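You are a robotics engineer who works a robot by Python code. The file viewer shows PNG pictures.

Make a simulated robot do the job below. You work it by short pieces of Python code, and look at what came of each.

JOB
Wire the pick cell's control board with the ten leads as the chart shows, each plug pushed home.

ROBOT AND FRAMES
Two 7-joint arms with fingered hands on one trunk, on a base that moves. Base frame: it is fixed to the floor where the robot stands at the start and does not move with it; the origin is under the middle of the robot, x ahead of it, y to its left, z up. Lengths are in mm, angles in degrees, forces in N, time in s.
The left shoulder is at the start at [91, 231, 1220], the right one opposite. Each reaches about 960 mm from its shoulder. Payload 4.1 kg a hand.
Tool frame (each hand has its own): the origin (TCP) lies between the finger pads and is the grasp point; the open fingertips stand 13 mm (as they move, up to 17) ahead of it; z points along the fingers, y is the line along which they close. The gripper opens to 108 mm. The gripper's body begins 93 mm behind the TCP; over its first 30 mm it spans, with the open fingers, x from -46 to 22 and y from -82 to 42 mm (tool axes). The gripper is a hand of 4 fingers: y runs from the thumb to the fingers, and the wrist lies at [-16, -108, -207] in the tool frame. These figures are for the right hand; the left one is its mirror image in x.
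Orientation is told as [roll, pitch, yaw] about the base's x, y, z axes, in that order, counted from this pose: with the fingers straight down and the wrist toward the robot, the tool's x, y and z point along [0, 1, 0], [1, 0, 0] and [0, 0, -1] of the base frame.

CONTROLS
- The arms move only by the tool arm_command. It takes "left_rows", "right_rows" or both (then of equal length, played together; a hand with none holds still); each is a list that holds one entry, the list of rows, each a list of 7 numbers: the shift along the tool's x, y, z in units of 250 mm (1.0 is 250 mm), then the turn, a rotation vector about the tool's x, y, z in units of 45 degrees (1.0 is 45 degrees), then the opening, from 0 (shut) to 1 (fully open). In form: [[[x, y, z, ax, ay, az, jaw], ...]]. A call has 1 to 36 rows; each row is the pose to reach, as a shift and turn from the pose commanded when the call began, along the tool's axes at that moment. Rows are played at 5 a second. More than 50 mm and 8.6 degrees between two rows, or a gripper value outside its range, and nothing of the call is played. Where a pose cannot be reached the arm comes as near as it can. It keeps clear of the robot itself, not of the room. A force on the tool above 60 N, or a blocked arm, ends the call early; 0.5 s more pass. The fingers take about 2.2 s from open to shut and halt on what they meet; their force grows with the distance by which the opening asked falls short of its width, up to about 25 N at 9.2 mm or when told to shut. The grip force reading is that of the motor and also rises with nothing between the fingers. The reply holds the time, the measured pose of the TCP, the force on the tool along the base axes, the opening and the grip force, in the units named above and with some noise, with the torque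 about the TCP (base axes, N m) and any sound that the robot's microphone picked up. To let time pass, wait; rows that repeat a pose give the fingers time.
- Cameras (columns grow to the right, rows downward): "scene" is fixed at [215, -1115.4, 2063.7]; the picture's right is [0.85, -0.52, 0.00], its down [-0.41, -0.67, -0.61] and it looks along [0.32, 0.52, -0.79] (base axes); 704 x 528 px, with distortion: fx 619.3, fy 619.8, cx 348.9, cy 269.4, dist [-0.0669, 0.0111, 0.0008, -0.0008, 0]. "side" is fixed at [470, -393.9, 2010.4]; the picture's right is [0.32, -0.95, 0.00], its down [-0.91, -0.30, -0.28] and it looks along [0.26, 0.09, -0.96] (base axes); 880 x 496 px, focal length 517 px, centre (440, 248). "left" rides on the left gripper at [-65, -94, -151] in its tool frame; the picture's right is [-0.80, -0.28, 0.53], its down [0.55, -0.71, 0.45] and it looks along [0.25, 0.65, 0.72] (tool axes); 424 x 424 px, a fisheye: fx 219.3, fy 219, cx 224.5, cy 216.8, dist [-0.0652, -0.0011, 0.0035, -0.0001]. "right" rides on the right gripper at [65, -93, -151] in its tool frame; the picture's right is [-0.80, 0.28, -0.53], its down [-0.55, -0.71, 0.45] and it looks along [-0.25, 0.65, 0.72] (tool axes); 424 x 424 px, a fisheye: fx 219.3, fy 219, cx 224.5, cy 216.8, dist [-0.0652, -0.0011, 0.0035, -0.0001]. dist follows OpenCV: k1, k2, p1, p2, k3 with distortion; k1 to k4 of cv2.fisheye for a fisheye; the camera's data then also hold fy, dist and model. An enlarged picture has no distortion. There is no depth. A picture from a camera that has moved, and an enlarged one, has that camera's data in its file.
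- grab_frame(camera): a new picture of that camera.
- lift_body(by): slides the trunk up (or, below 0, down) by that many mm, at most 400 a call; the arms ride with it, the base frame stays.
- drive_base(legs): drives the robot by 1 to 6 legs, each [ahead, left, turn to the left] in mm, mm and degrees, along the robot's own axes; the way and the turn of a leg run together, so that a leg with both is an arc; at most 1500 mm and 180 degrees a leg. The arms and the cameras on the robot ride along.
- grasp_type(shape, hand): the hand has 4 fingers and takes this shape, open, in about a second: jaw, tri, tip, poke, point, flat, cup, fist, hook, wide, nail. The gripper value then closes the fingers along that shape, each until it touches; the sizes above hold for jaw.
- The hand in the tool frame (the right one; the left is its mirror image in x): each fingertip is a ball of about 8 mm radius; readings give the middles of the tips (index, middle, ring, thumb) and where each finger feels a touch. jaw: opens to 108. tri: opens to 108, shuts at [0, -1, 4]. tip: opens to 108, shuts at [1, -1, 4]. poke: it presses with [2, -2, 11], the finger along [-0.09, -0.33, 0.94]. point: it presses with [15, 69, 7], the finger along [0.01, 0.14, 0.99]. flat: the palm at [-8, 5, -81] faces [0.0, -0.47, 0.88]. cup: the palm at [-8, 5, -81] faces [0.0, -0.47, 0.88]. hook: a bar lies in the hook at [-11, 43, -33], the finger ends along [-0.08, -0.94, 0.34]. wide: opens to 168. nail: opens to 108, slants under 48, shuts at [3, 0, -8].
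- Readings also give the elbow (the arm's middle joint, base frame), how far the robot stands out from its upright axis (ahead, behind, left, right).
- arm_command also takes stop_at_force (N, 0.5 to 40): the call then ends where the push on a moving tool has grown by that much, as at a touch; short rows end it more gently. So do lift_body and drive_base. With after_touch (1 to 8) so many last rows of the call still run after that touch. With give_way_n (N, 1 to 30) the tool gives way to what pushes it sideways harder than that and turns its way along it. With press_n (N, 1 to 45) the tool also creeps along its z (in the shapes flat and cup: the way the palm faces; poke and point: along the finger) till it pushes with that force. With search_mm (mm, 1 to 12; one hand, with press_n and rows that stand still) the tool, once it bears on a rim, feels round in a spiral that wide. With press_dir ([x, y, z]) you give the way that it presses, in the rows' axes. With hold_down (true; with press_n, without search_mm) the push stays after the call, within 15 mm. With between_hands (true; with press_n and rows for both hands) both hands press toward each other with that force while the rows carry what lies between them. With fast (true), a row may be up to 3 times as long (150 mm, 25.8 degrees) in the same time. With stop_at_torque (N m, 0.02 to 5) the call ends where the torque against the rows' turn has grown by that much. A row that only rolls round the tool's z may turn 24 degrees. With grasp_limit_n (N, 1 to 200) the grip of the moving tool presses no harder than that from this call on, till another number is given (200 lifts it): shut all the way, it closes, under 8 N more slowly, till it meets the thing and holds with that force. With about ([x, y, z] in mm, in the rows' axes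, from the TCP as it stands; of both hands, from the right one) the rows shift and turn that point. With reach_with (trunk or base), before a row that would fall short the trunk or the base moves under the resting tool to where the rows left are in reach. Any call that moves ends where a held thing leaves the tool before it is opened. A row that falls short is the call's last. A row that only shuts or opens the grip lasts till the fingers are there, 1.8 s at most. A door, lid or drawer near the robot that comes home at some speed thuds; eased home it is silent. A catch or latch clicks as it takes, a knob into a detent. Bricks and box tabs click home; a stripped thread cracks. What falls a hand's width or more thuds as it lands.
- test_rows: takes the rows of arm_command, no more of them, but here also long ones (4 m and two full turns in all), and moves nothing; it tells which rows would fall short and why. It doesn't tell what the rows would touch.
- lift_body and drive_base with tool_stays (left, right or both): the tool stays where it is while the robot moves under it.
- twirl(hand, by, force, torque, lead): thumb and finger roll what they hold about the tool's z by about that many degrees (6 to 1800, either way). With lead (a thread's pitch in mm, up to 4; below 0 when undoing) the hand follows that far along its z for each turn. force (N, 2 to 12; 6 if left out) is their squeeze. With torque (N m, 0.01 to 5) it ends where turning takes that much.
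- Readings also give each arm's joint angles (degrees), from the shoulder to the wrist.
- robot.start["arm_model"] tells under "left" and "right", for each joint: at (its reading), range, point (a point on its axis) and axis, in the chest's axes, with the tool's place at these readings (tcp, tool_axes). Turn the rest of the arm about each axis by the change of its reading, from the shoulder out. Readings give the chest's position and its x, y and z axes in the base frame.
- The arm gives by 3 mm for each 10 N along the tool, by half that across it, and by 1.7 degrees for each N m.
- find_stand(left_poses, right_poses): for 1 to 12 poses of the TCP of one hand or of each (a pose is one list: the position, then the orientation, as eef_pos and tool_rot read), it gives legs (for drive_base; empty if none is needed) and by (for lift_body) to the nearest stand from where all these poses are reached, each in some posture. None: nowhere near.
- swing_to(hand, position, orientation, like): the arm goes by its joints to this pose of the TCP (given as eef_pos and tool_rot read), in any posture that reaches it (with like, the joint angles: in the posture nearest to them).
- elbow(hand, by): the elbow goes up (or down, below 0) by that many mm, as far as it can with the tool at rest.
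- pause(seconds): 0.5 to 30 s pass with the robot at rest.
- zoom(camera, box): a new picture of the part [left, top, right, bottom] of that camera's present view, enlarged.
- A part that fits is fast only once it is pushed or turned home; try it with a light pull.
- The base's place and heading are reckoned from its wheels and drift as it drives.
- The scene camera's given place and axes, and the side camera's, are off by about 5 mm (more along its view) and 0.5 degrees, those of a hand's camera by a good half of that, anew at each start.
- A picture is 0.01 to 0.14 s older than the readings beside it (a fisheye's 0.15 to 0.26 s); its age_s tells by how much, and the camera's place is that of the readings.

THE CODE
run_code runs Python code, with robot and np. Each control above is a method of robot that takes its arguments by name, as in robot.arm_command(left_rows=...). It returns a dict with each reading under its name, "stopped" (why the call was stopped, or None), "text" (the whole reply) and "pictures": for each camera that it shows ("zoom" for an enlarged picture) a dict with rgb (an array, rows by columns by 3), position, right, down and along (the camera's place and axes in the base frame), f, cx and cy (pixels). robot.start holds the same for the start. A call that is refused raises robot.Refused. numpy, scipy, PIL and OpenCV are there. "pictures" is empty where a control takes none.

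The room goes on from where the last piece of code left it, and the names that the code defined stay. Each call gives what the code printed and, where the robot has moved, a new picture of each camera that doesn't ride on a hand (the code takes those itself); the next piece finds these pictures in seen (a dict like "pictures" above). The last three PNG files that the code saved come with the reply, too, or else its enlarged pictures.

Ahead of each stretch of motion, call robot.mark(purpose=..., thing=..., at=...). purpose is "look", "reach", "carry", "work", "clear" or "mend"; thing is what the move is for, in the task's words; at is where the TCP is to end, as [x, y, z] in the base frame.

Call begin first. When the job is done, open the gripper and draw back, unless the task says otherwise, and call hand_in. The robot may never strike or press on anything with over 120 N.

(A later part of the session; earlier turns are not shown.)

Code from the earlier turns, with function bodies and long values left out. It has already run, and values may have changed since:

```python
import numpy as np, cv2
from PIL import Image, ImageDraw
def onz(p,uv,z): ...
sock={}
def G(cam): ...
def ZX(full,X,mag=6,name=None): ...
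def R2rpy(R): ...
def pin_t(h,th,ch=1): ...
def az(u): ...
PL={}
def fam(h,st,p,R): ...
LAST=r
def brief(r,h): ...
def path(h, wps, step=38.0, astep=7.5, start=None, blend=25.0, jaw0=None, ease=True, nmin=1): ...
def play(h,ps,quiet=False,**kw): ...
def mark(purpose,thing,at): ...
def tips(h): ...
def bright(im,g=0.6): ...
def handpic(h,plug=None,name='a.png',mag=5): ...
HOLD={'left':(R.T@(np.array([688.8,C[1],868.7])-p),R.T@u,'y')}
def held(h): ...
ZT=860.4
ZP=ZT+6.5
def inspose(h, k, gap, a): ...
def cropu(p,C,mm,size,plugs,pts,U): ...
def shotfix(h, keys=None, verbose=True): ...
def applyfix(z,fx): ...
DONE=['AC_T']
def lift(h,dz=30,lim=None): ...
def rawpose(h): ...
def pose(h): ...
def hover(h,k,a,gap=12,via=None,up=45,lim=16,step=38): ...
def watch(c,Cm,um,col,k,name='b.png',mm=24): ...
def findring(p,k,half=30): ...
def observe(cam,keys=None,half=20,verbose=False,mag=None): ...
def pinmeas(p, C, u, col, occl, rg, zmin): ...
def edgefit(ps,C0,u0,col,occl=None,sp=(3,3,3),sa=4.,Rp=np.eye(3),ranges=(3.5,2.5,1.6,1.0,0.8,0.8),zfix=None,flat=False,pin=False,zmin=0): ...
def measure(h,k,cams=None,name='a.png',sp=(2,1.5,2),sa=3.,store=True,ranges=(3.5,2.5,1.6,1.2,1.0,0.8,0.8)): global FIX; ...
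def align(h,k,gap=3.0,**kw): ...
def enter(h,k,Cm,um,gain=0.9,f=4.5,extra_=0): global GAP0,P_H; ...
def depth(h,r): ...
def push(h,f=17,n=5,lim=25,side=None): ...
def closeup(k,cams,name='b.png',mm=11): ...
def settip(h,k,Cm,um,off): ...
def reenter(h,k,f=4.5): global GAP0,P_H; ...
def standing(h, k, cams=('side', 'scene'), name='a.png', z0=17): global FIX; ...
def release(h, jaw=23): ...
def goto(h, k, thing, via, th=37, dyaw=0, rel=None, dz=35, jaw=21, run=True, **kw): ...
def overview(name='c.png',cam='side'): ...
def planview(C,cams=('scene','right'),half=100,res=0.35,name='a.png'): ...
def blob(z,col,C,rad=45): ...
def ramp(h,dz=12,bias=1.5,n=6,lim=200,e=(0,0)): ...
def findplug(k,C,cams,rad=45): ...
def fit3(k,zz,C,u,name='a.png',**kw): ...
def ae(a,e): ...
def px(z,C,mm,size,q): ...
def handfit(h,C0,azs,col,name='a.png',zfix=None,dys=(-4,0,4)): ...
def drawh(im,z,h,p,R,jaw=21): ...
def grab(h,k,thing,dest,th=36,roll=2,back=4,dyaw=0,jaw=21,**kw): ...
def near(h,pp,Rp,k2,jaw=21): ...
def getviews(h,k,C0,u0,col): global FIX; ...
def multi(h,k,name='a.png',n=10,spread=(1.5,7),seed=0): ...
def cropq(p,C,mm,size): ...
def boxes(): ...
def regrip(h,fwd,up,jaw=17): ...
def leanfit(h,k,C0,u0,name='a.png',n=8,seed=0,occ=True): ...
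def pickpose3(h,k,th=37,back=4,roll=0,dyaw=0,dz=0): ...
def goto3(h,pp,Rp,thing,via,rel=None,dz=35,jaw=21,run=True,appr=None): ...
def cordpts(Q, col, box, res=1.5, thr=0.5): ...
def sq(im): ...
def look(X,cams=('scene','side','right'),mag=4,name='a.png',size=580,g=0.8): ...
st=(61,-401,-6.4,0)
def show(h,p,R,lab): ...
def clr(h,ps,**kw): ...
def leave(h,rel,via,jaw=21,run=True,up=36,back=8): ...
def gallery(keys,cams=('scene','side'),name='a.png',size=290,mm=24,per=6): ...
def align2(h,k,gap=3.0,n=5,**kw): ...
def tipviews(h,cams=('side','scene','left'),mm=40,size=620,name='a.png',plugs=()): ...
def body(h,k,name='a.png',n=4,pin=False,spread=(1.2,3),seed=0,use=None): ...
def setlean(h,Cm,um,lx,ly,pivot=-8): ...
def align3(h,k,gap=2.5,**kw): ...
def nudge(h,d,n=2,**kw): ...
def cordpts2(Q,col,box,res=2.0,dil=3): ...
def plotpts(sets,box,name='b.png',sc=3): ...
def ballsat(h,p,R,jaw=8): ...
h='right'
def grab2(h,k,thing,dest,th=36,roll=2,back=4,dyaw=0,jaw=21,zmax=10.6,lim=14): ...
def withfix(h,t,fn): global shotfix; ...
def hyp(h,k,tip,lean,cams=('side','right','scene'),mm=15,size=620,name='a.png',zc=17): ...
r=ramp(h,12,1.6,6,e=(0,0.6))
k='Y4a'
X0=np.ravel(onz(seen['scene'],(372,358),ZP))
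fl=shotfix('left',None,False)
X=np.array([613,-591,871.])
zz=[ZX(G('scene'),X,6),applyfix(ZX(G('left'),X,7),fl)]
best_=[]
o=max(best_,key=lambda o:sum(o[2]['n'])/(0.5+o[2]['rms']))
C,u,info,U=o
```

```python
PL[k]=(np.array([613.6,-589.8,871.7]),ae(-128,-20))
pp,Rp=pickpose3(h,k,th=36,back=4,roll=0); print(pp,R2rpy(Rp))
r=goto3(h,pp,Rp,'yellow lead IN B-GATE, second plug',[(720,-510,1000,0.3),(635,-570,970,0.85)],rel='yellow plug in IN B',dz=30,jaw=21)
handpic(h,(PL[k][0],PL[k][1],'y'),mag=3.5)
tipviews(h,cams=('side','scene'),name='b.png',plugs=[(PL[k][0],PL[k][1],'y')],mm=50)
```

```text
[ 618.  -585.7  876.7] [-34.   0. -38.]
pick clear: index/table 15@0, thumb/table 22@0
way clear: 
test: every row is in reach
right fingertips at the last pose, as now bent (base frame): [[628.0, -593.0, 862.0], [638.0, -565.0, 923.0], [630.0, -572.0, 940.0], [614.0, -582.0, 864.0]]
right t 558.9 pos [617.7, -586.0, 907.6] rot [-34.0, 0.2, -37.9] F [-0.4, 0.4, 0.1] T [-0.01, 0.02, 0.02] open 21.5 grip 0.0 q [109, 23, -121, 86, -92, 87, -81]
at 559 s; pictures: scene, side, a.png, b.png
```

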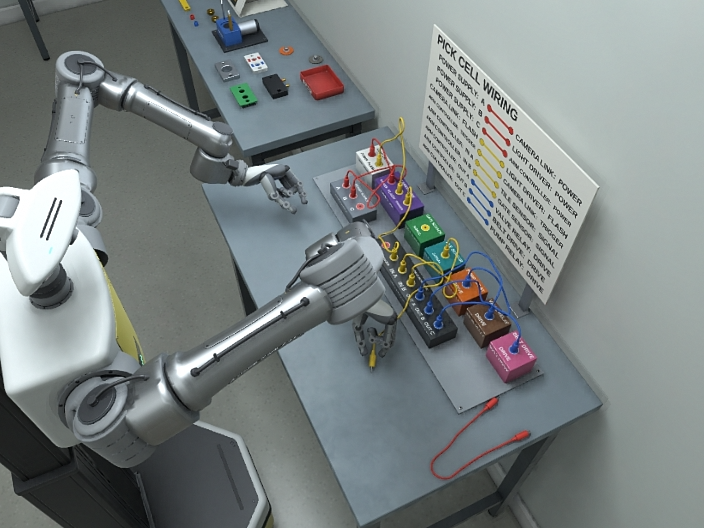

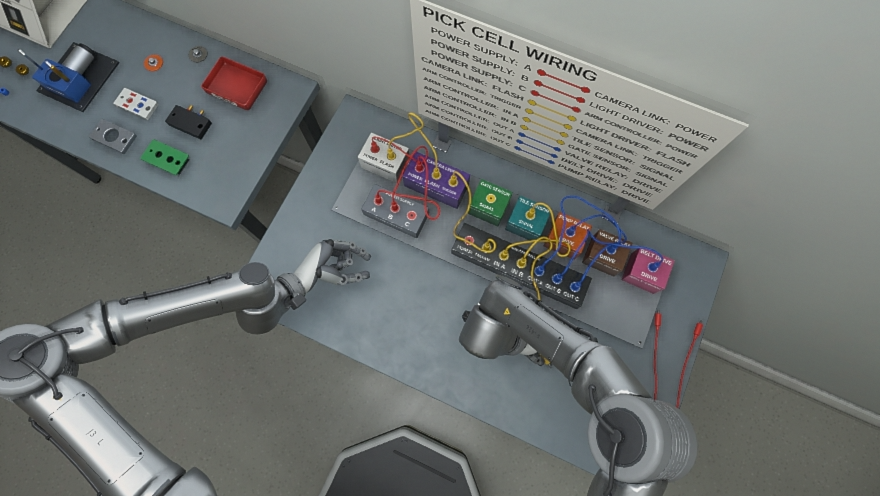

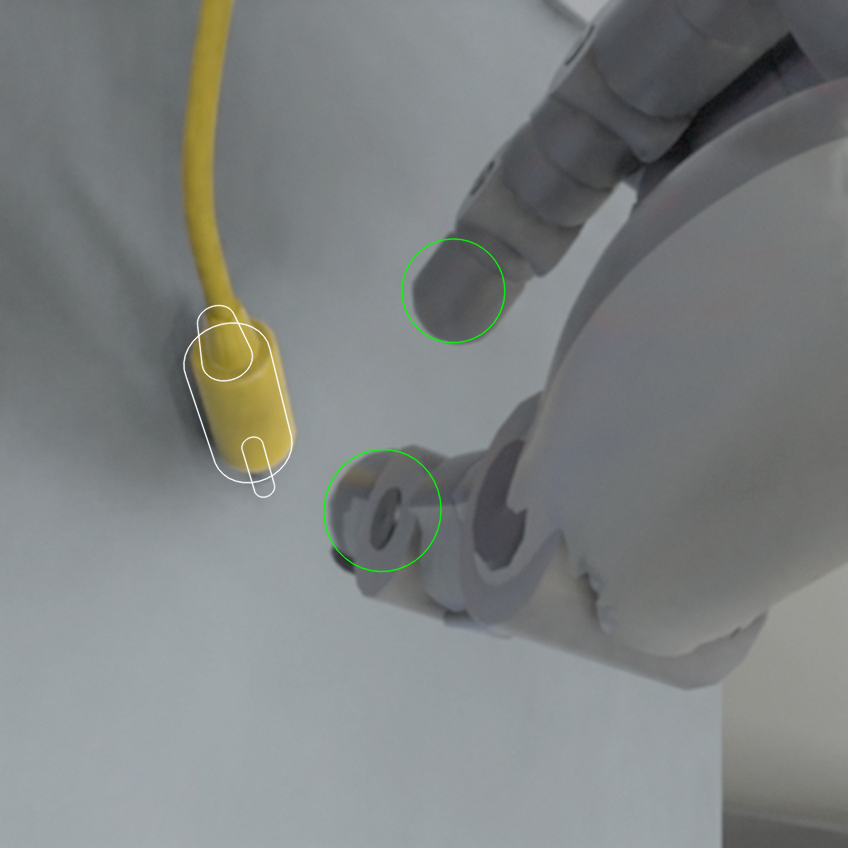

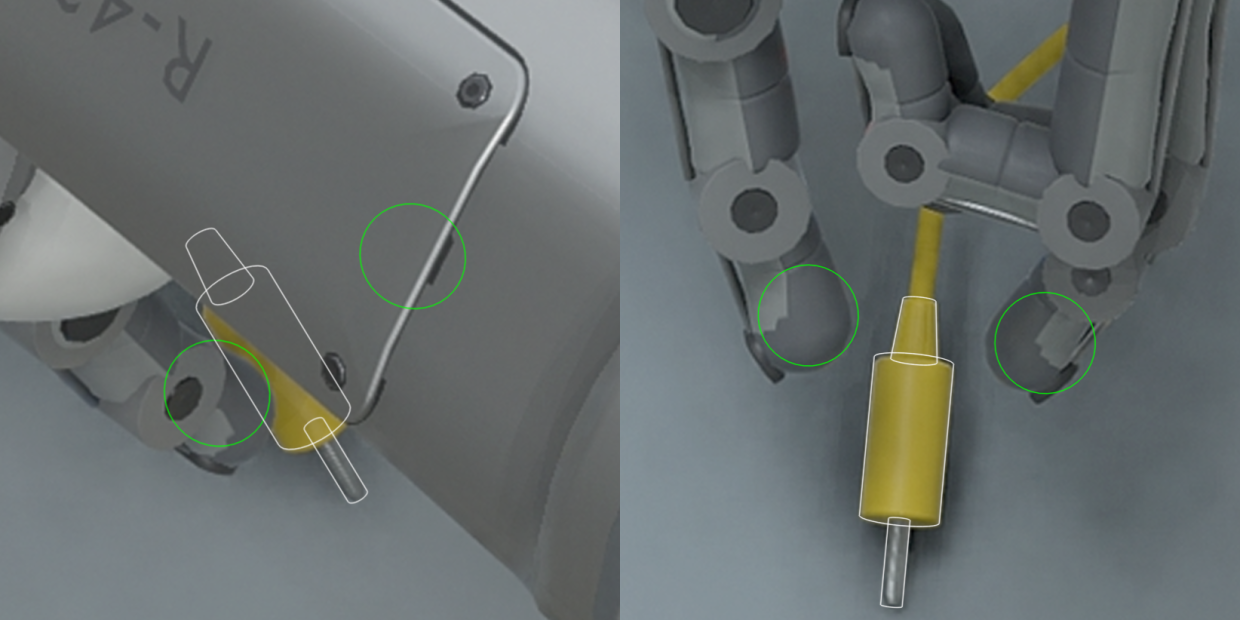

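```python
tg=pp+[1.3,1.0,-0.3]
ps=path(h,[(tg,Rp,21)],step=10); ps+=[ps[-1]]*2
r=play(h,ps,quiet=True,stop_at_force=6); brief(r,h); print(pose(h)[0]-tg,tips(h)[[0,3]])
handpic(h,(PL[k][0]+[1.3,1.0,0],PL[k][1],'y'))
tipviews(h,cams=('side','scene'),name='b.png',plugs=[(PL[k][0],PL[k][1],'y')],mm=36)
```

```text
right t 560.7 pos [618.7, -582.1, 876.2] rot [-33.9, 0.1, -37.8] F [1.2, -0.5, -0.1] T [0.01, 0.0, 0.0] open 21.5 grip 0.0 q [106, 20, -122, 83, -93, 86, -80]  
[-0.6  2.6 -1.1] [[ 632.  -595.6  872.5]
 [ 602.2 -572.1  873.7]]
at 561 s; pictures: scene, side, a.png, b.png
```

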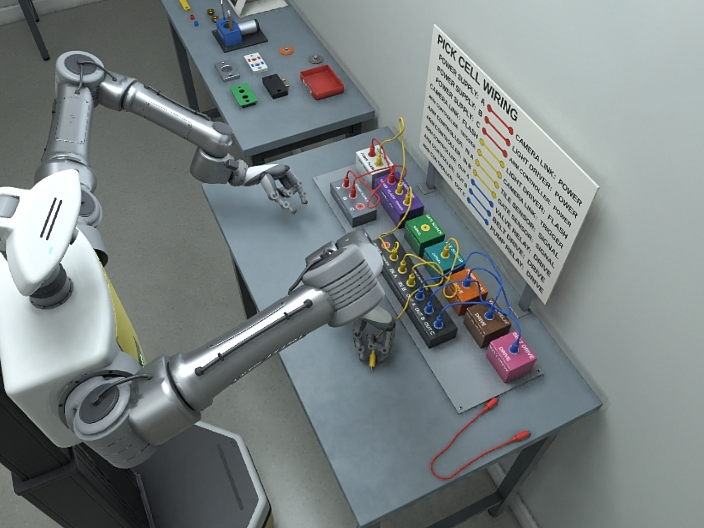

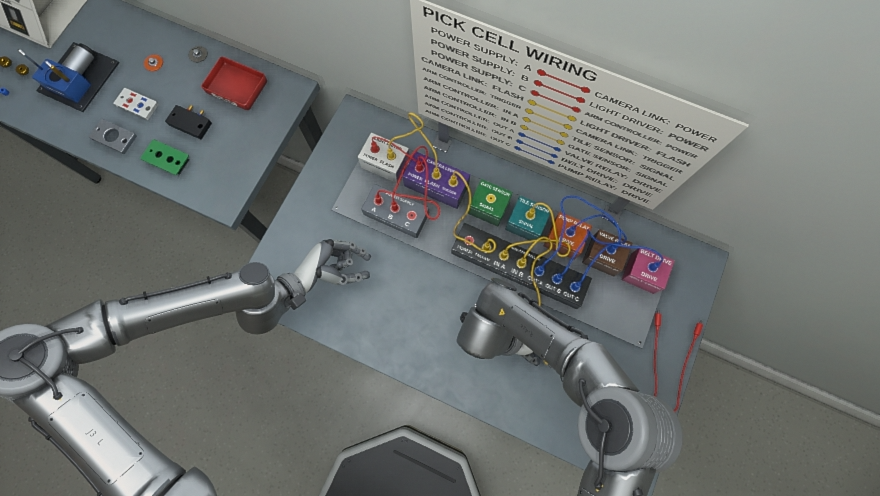

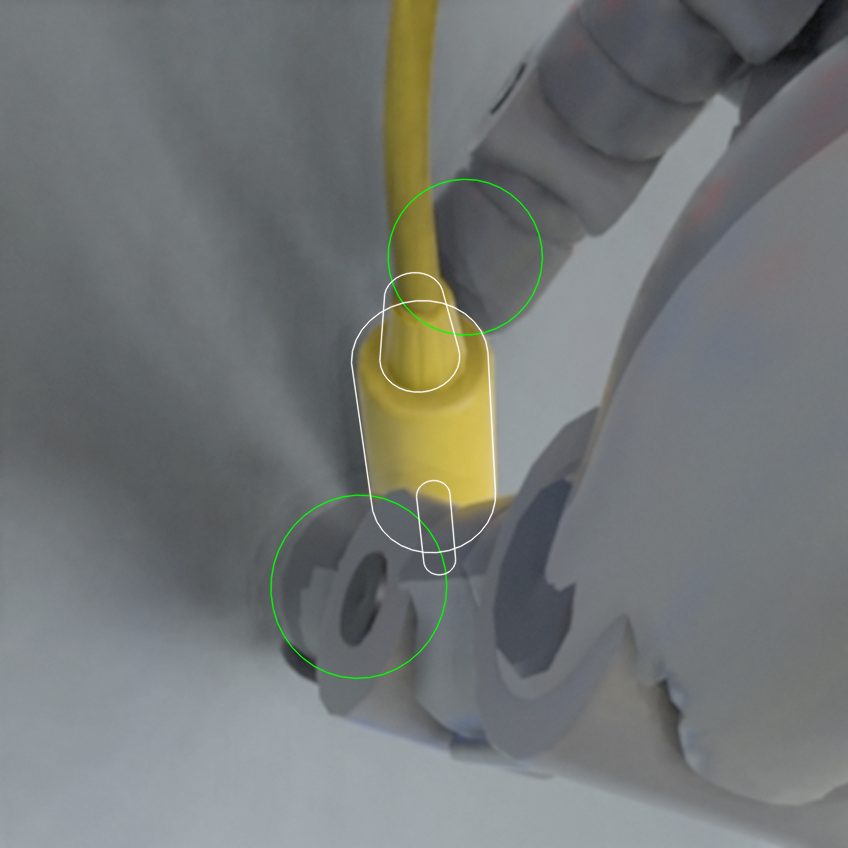

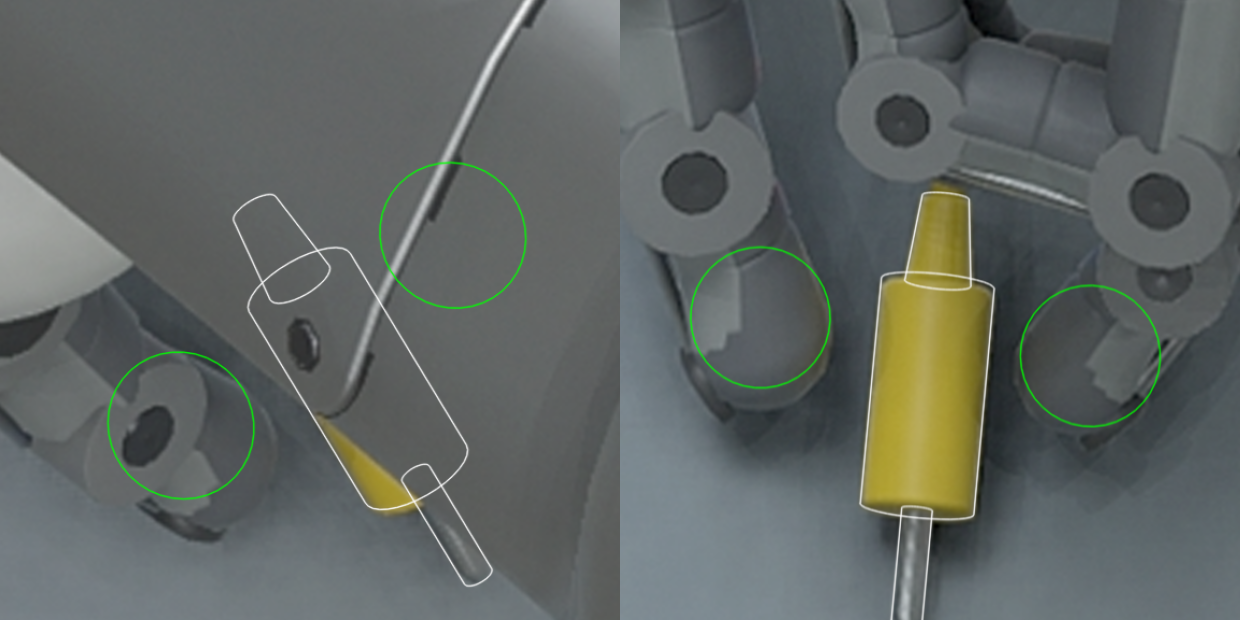

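```python
p,R=pose(h); q=p+2.6*np.array([-0.21,-0.27,0.94])
r=play(h,[(q,R,21),(q,R,0),(q,R,0)],quiet=True,grasp_limit_n=8); brief(r,h); print(r.get('right_touch'),np.array(r['right_fingertips'])[[0,3]].tolist())
HOLD[h]=(np.array([-2.0,-1.3,7.0]),pin_t(h,36),'y')
mark('carry','yellow lead IN B-GATE, second plug',sock['GATE']+[0,0,45]); lift(h,14,lim=12); handpic(h,held(h))
look([850,-420,960],cams=('scene','side','left'),mag=3.5,name='c.png')
```

```text
right t 562.4 pos [618.8, -584.2, 878.8] rot [-33.9, 0.2, -37.9] F [-0.3, -1.2, -0.2] T [0.0, -0.01, 0.04] open 8.4 grip 7.4 q [106, 21, -122, 84, -93, 86, -80]  
[[2.4, 7.2, 4.4], None, None, [2.1, -5.1, 5.2]] [[1.4, 12.4, 4.7], [1.3, -11.4, 2.7]]
right t 563.9 pos [619.3, -585.0, 891.7] rot [-34.0, 0.1, -38.0] F [-0.4, -0.7, -0.9] T [-0.04, 0.01, 0.04] open 8.5 grip 12.2 q [107, 22, -121, 84, -93, 86, -80]  
 touch [[1.6, 7.4, 4.7], None, None, [1.6, -5.2, 4.1]] tips [[1.4, 12.4, 4.7], [1.3, -11.4, 2.7]]
at 564 s; pictures: scene, side, a.png, c.png
```

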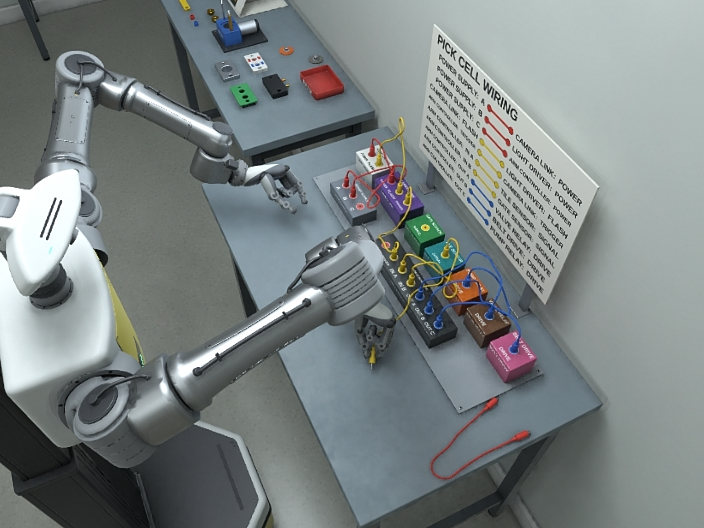

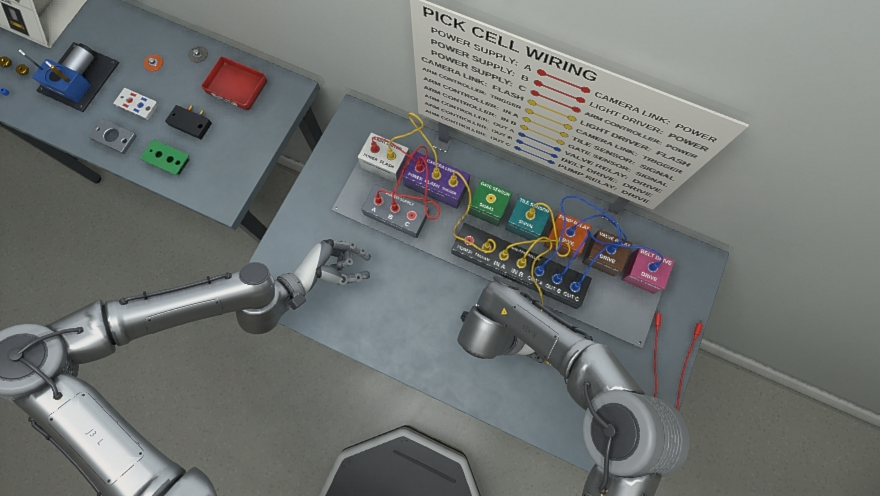

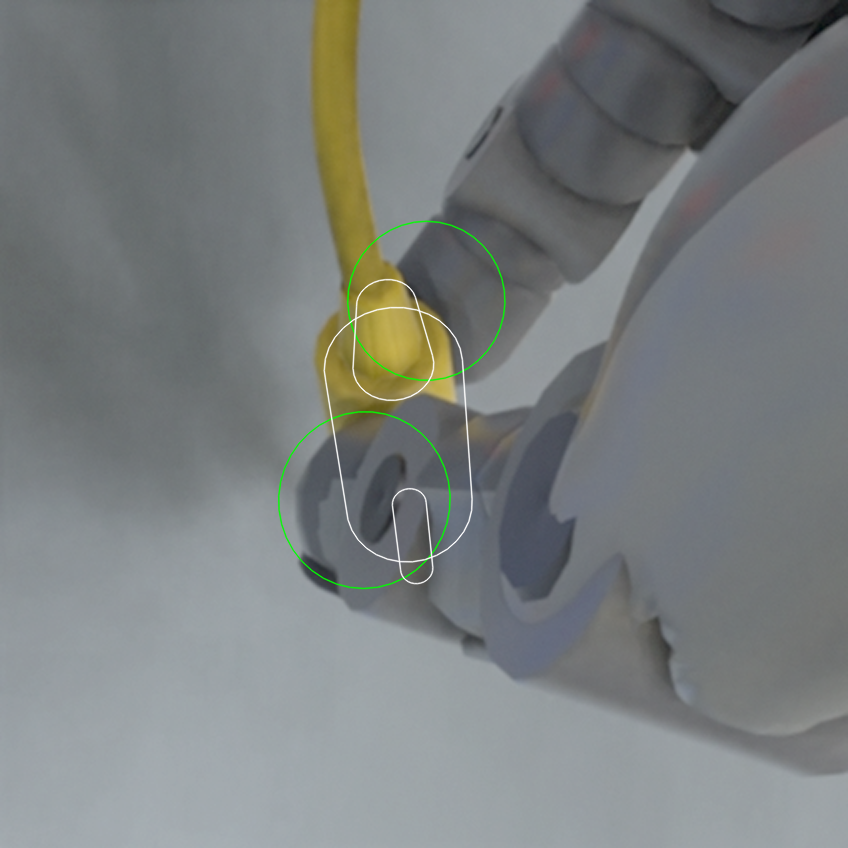

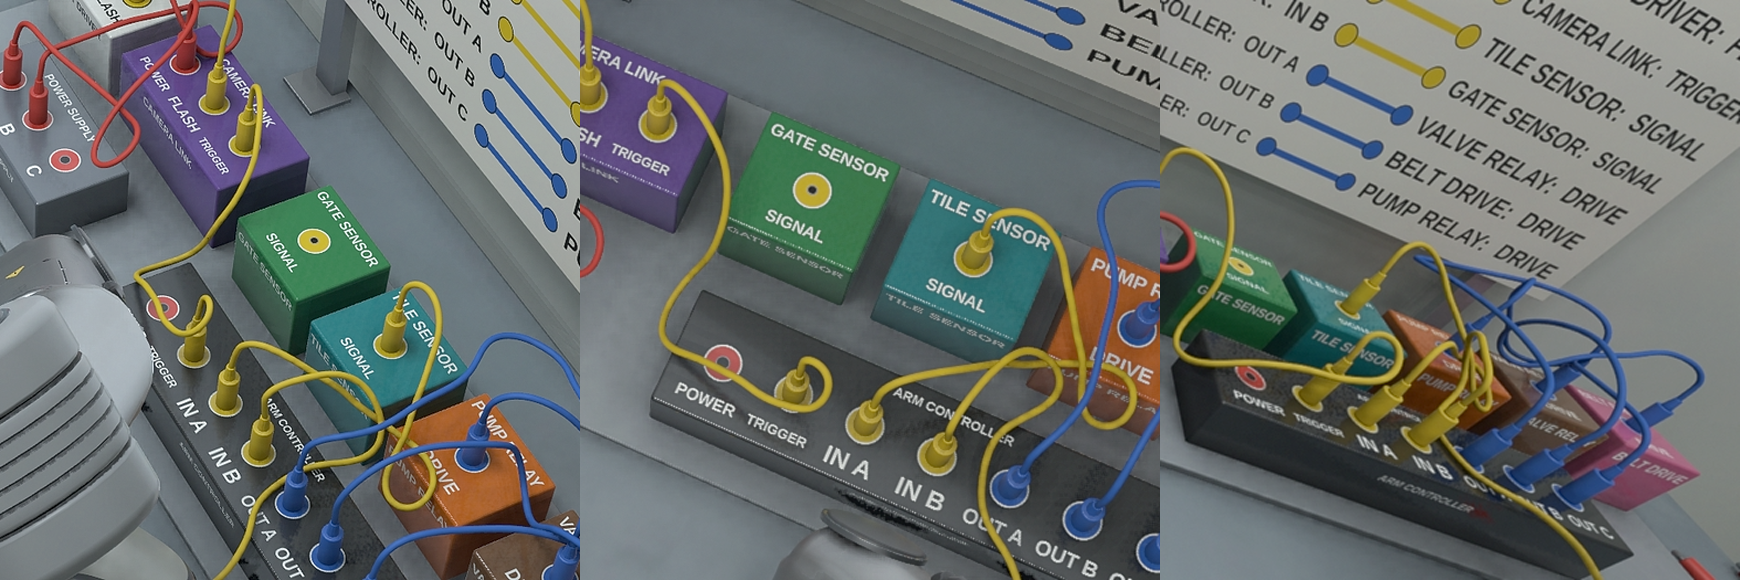

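```python
HOLD[h]=(np.array([-1.2,-0.3,7.0]),pin_t(h,38),'y'); k='GATE'
hover(h,k,36,gap=12,via=[(640,-570,975,0.3),(735,-510,1120,0.85),(860,-405,1085,1.0)],lim=9,up=50)
print(LAST['right_fingertips'],LAST['right_opening'])
Cm,um=body(h,k,n=6,spread=(1.2,4))
look(sock[k]+[-20,-20,30],cams=('scene','side','left'),mag=4,name='c.png')
```

```text
clear: 
test: every row is in reach
right fingertips at the last pose, as now bent (base frame): [[916.0, -384.0, 971.0], [867.0, -402.0, 1019.0], [851.0, -411.0, 1013.0], [902.0, -366.0, 972.0]]
right t 568.4 pos [906.9, -375.3, 972.1] rot [37.7, 0.0, -54.3] F [-0.5, -0.6, -0.5] T [0.0, 0.03, -0.01] open 7.5 grip 8.3 q [102, 10, -105, 45, -112, 54, -46]  
 touch [[2.2, 6.9, 4.7], None, None, [2.6, -5.3, 4.8]] None
[[1.4, 12.4, 4.7], [-8.8, -2.1, -63.6], [-26.6, -4.2, -70.5], [1.3, -11.4, 2.7]] 7.5
shift [-1.  -1.3  0.2]
115 tool [0.2 0.4 7.2] tip [ 2.1  1.8 13. ] lean [-3.1  0.5] {'n': [26, 31, 0, 18], 'pin': [], 'rms': 0.15, 'tipsd': [0.66, 0.33, 0.2]}
114 tool [0.2 0.5 7.2] tip [ 2.1  1.8 13. ] lean [-3.2  0.6] {'n': [24, 31, 0, 18], 'pin': [], 'rms': 0.14, 'tipsd': [0.67, 0.33, 0.2]}
112 tool [0.2 0.4 7.2] tip [ 2.   1.9 13. ] lean [-3.4  0.7] {'n': [24, 31, 0, 18], 'pin': [], 'rms': 0.15, 'tipsd': [0.68, 0.33, 0.21]}
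at 568 s; pictures: scene, side, a.png, c.png
```

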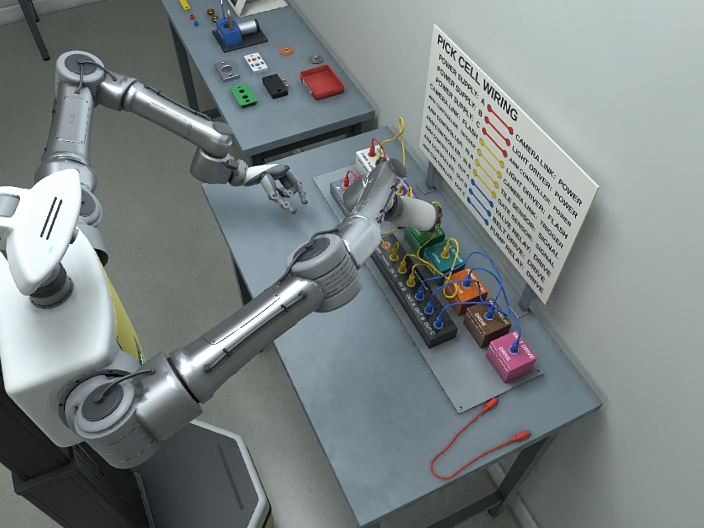

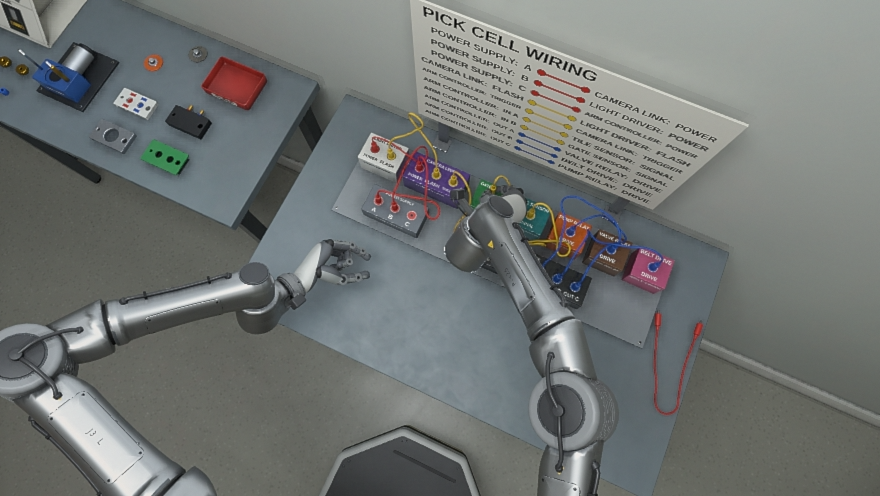

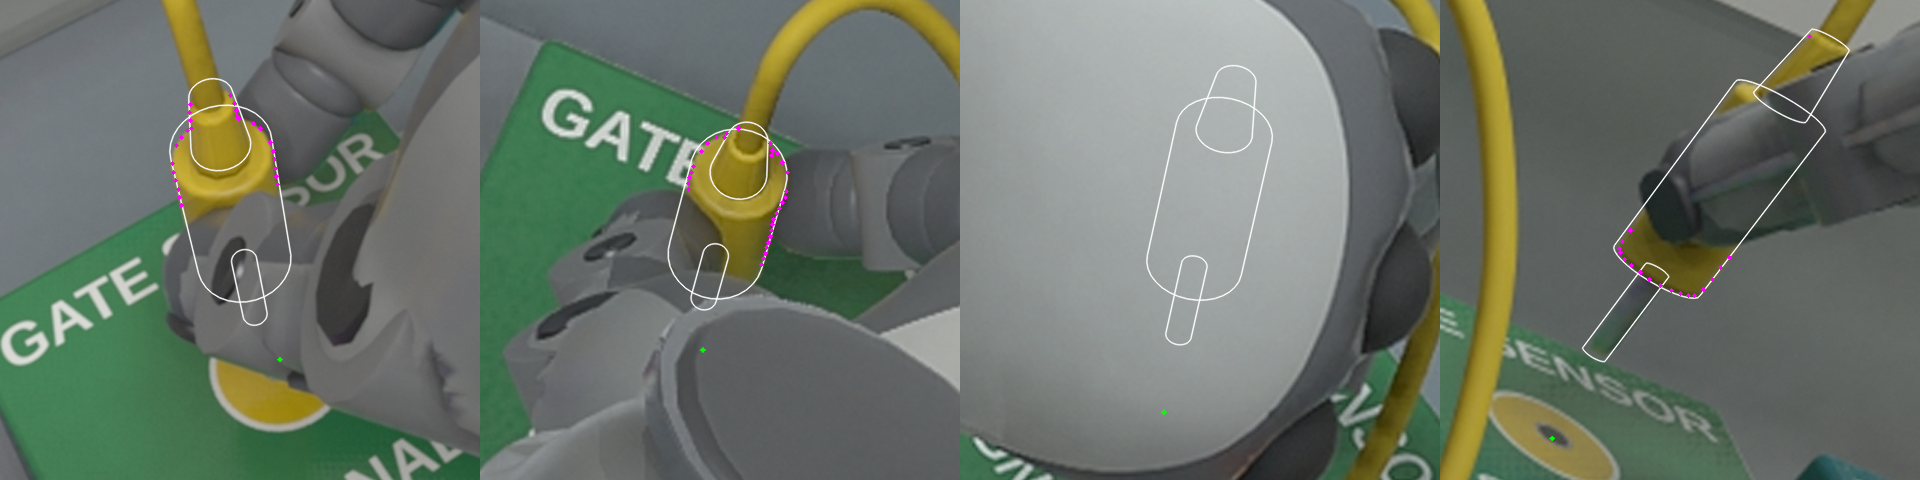

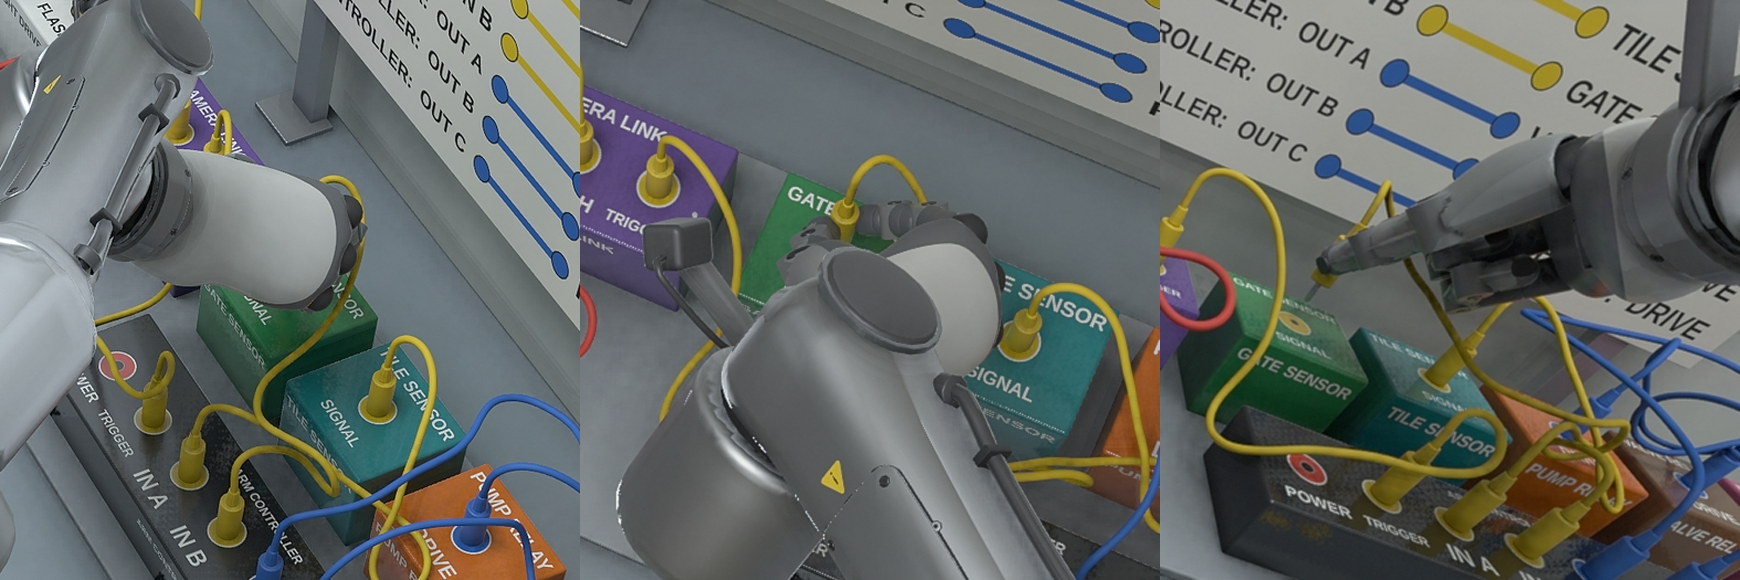

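```python
Cm,um=align3(h,k,gap=2.5)
closeup(k,('right','left','side'))
tip=Cm+um*27-sock[k]; hyp(h,k,tip,np.degrees(um[:2]),cams=('side','right','left'),name='c.png')
```

```text
right t 570.1 pos [902.1, -377.2, 963.7] rot [40.3, -2.4, -54.3] F [0.8, -0.6, -0.3] T [-0.04, -0.01, 0.02] open 7.5 grip 8.4 q [102, 10, -108, 49, -117, 54, -37]  
[[1.9, 7.3, 5.7], None, None, [2.1, -4.5, 5.2]] [[1.4, 12.4, 4.7], [1.3, -11.4, 2.7]]
shift [-0.3 -1.2  0.2]
124 tool [ 0.3 -0.6  6.6] tip [-1.7 -0.5  2.8] lean [-0.5  0.7] {'n': [27, 29, 0, 21], 'pin': [], 'rms': 0.12, 'tipsd': [0.73, 0.38, 0.22]}
124 tool [ 0.3 -0.7  6.5] tip [-1.8 -0.5  2.8] lean [-0.5  0.7] {'n': [27, 29, 0, 21], 'pin': [], 'rms': 0.12, 'tipsd': [0.73, 0.38, 0.22]}
123 tool [ 0.3 -0.6  6.6] tip [-1.6 -0.5  2.8] lean [-0.2  0.6] {'n': [27, 28, 0, 20], 'pin': [], 'rms': 0.11, 'tipsd': [0.71, 0.39, 0.21]}
at 570 s; pictures: scene, side, a.png, b.png, c.png
```

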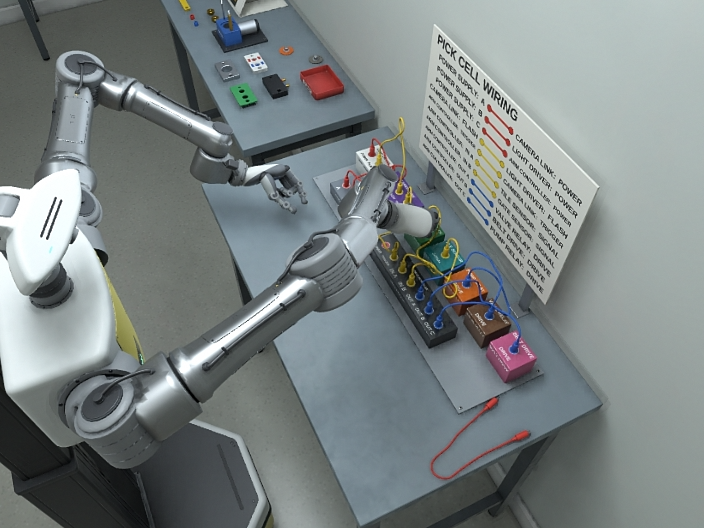

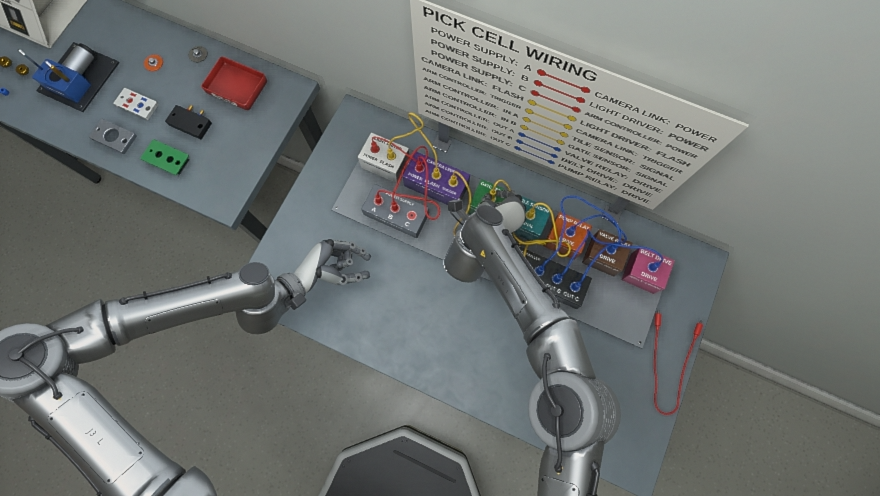

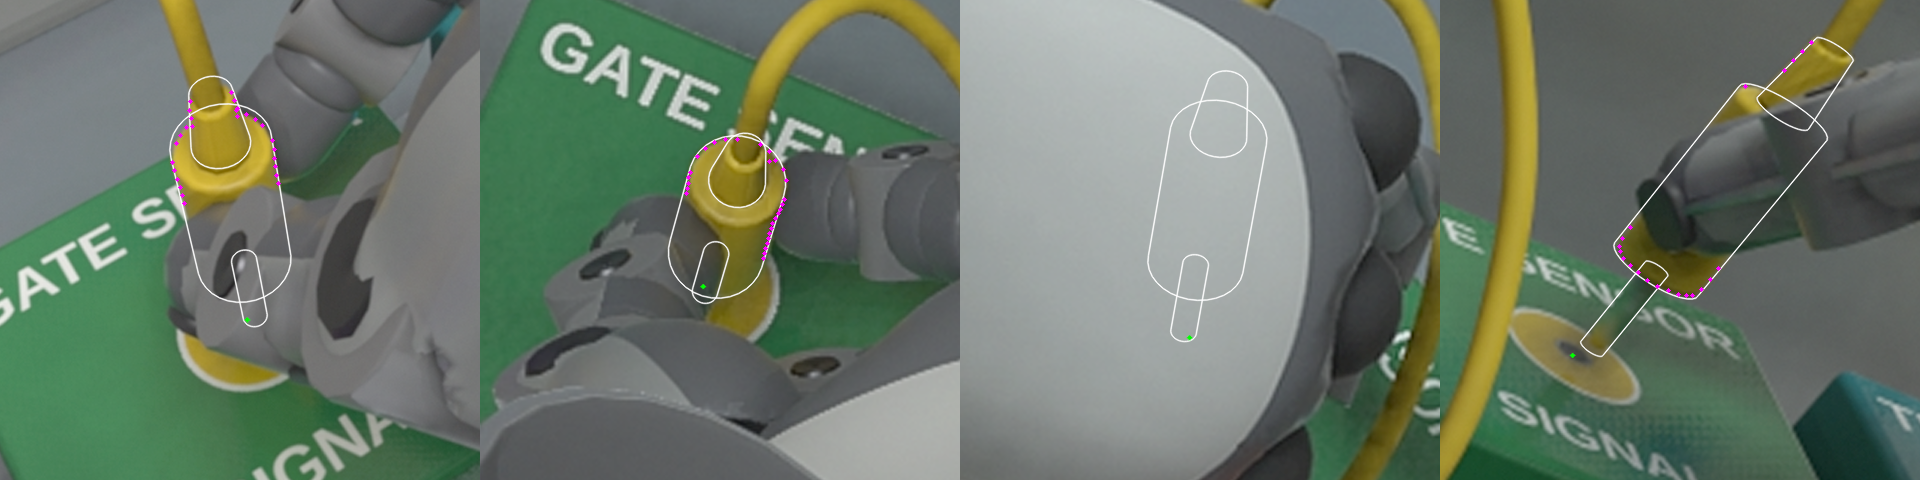

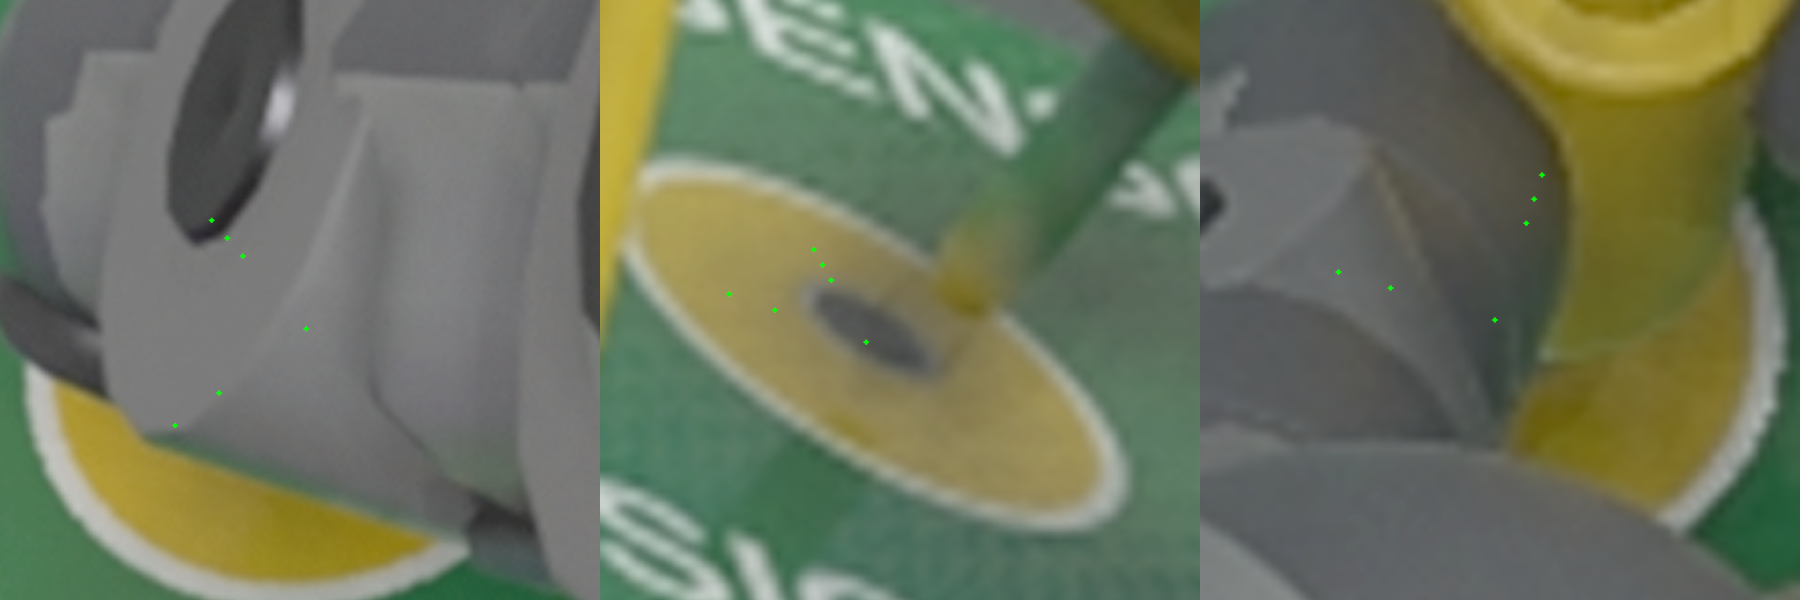

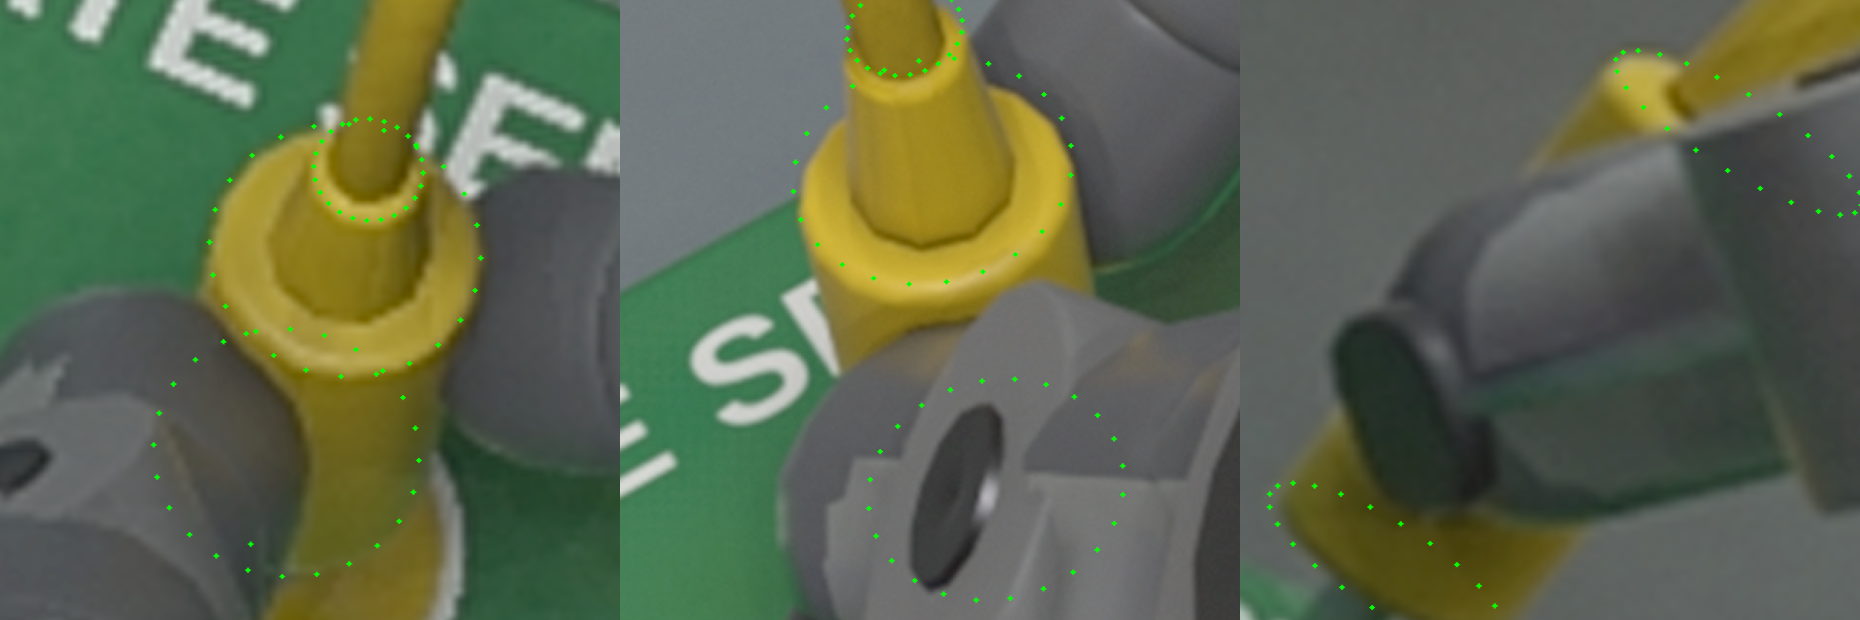

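```python
mark('work','yellow lead IN B-GATE, plug into GATE SENSOR SIGNAL',pose(h)[0]+[0,0,-17])
r=enter(h,k,Cm+[-0.2,-0.25,0],um,gain=0.95); dp=depth(h,r)
C,d=standing(h,k,cams=('side',),z0=13+14-dp)
closeup(k,('left','side'),mm=14)
```

```text
right t 572.8 pos [903.8, -378.7, 952.7] rot [40.3, -2.4, -54.3] F [0.1, 0.8, -1.0] T [0.0, 0.05, -0.01] open 7.6 grip 8.8 q [101, 9, -108, 48, -118, 53, -37] STOP stopped in row 11 (right hand): the force on the tool changed by as much as was asked; the commanded pose now lies on the row's line, as far along as the tool got
 depth by arm 7.5 shift [ 1.9 -0.2] touch [[1.7, 6.6, 4.4], None, None, [2.4, -4.5, 4.9]] heard None mean None
 depth by arm 7.5 shift [ 1.9 -0.2] touch [[1.7, 6.6, 4.4], None, None, [2.4, -4.5, 4.9]] heard None mean None
gap under shoulder 5.9 off [ 0.5 -0.2] | plug from pinch: forward 1.3 side -0.6 up -4.4 [25, 23]
at 573 s; pictures: scene, side, a.png, b.png
```

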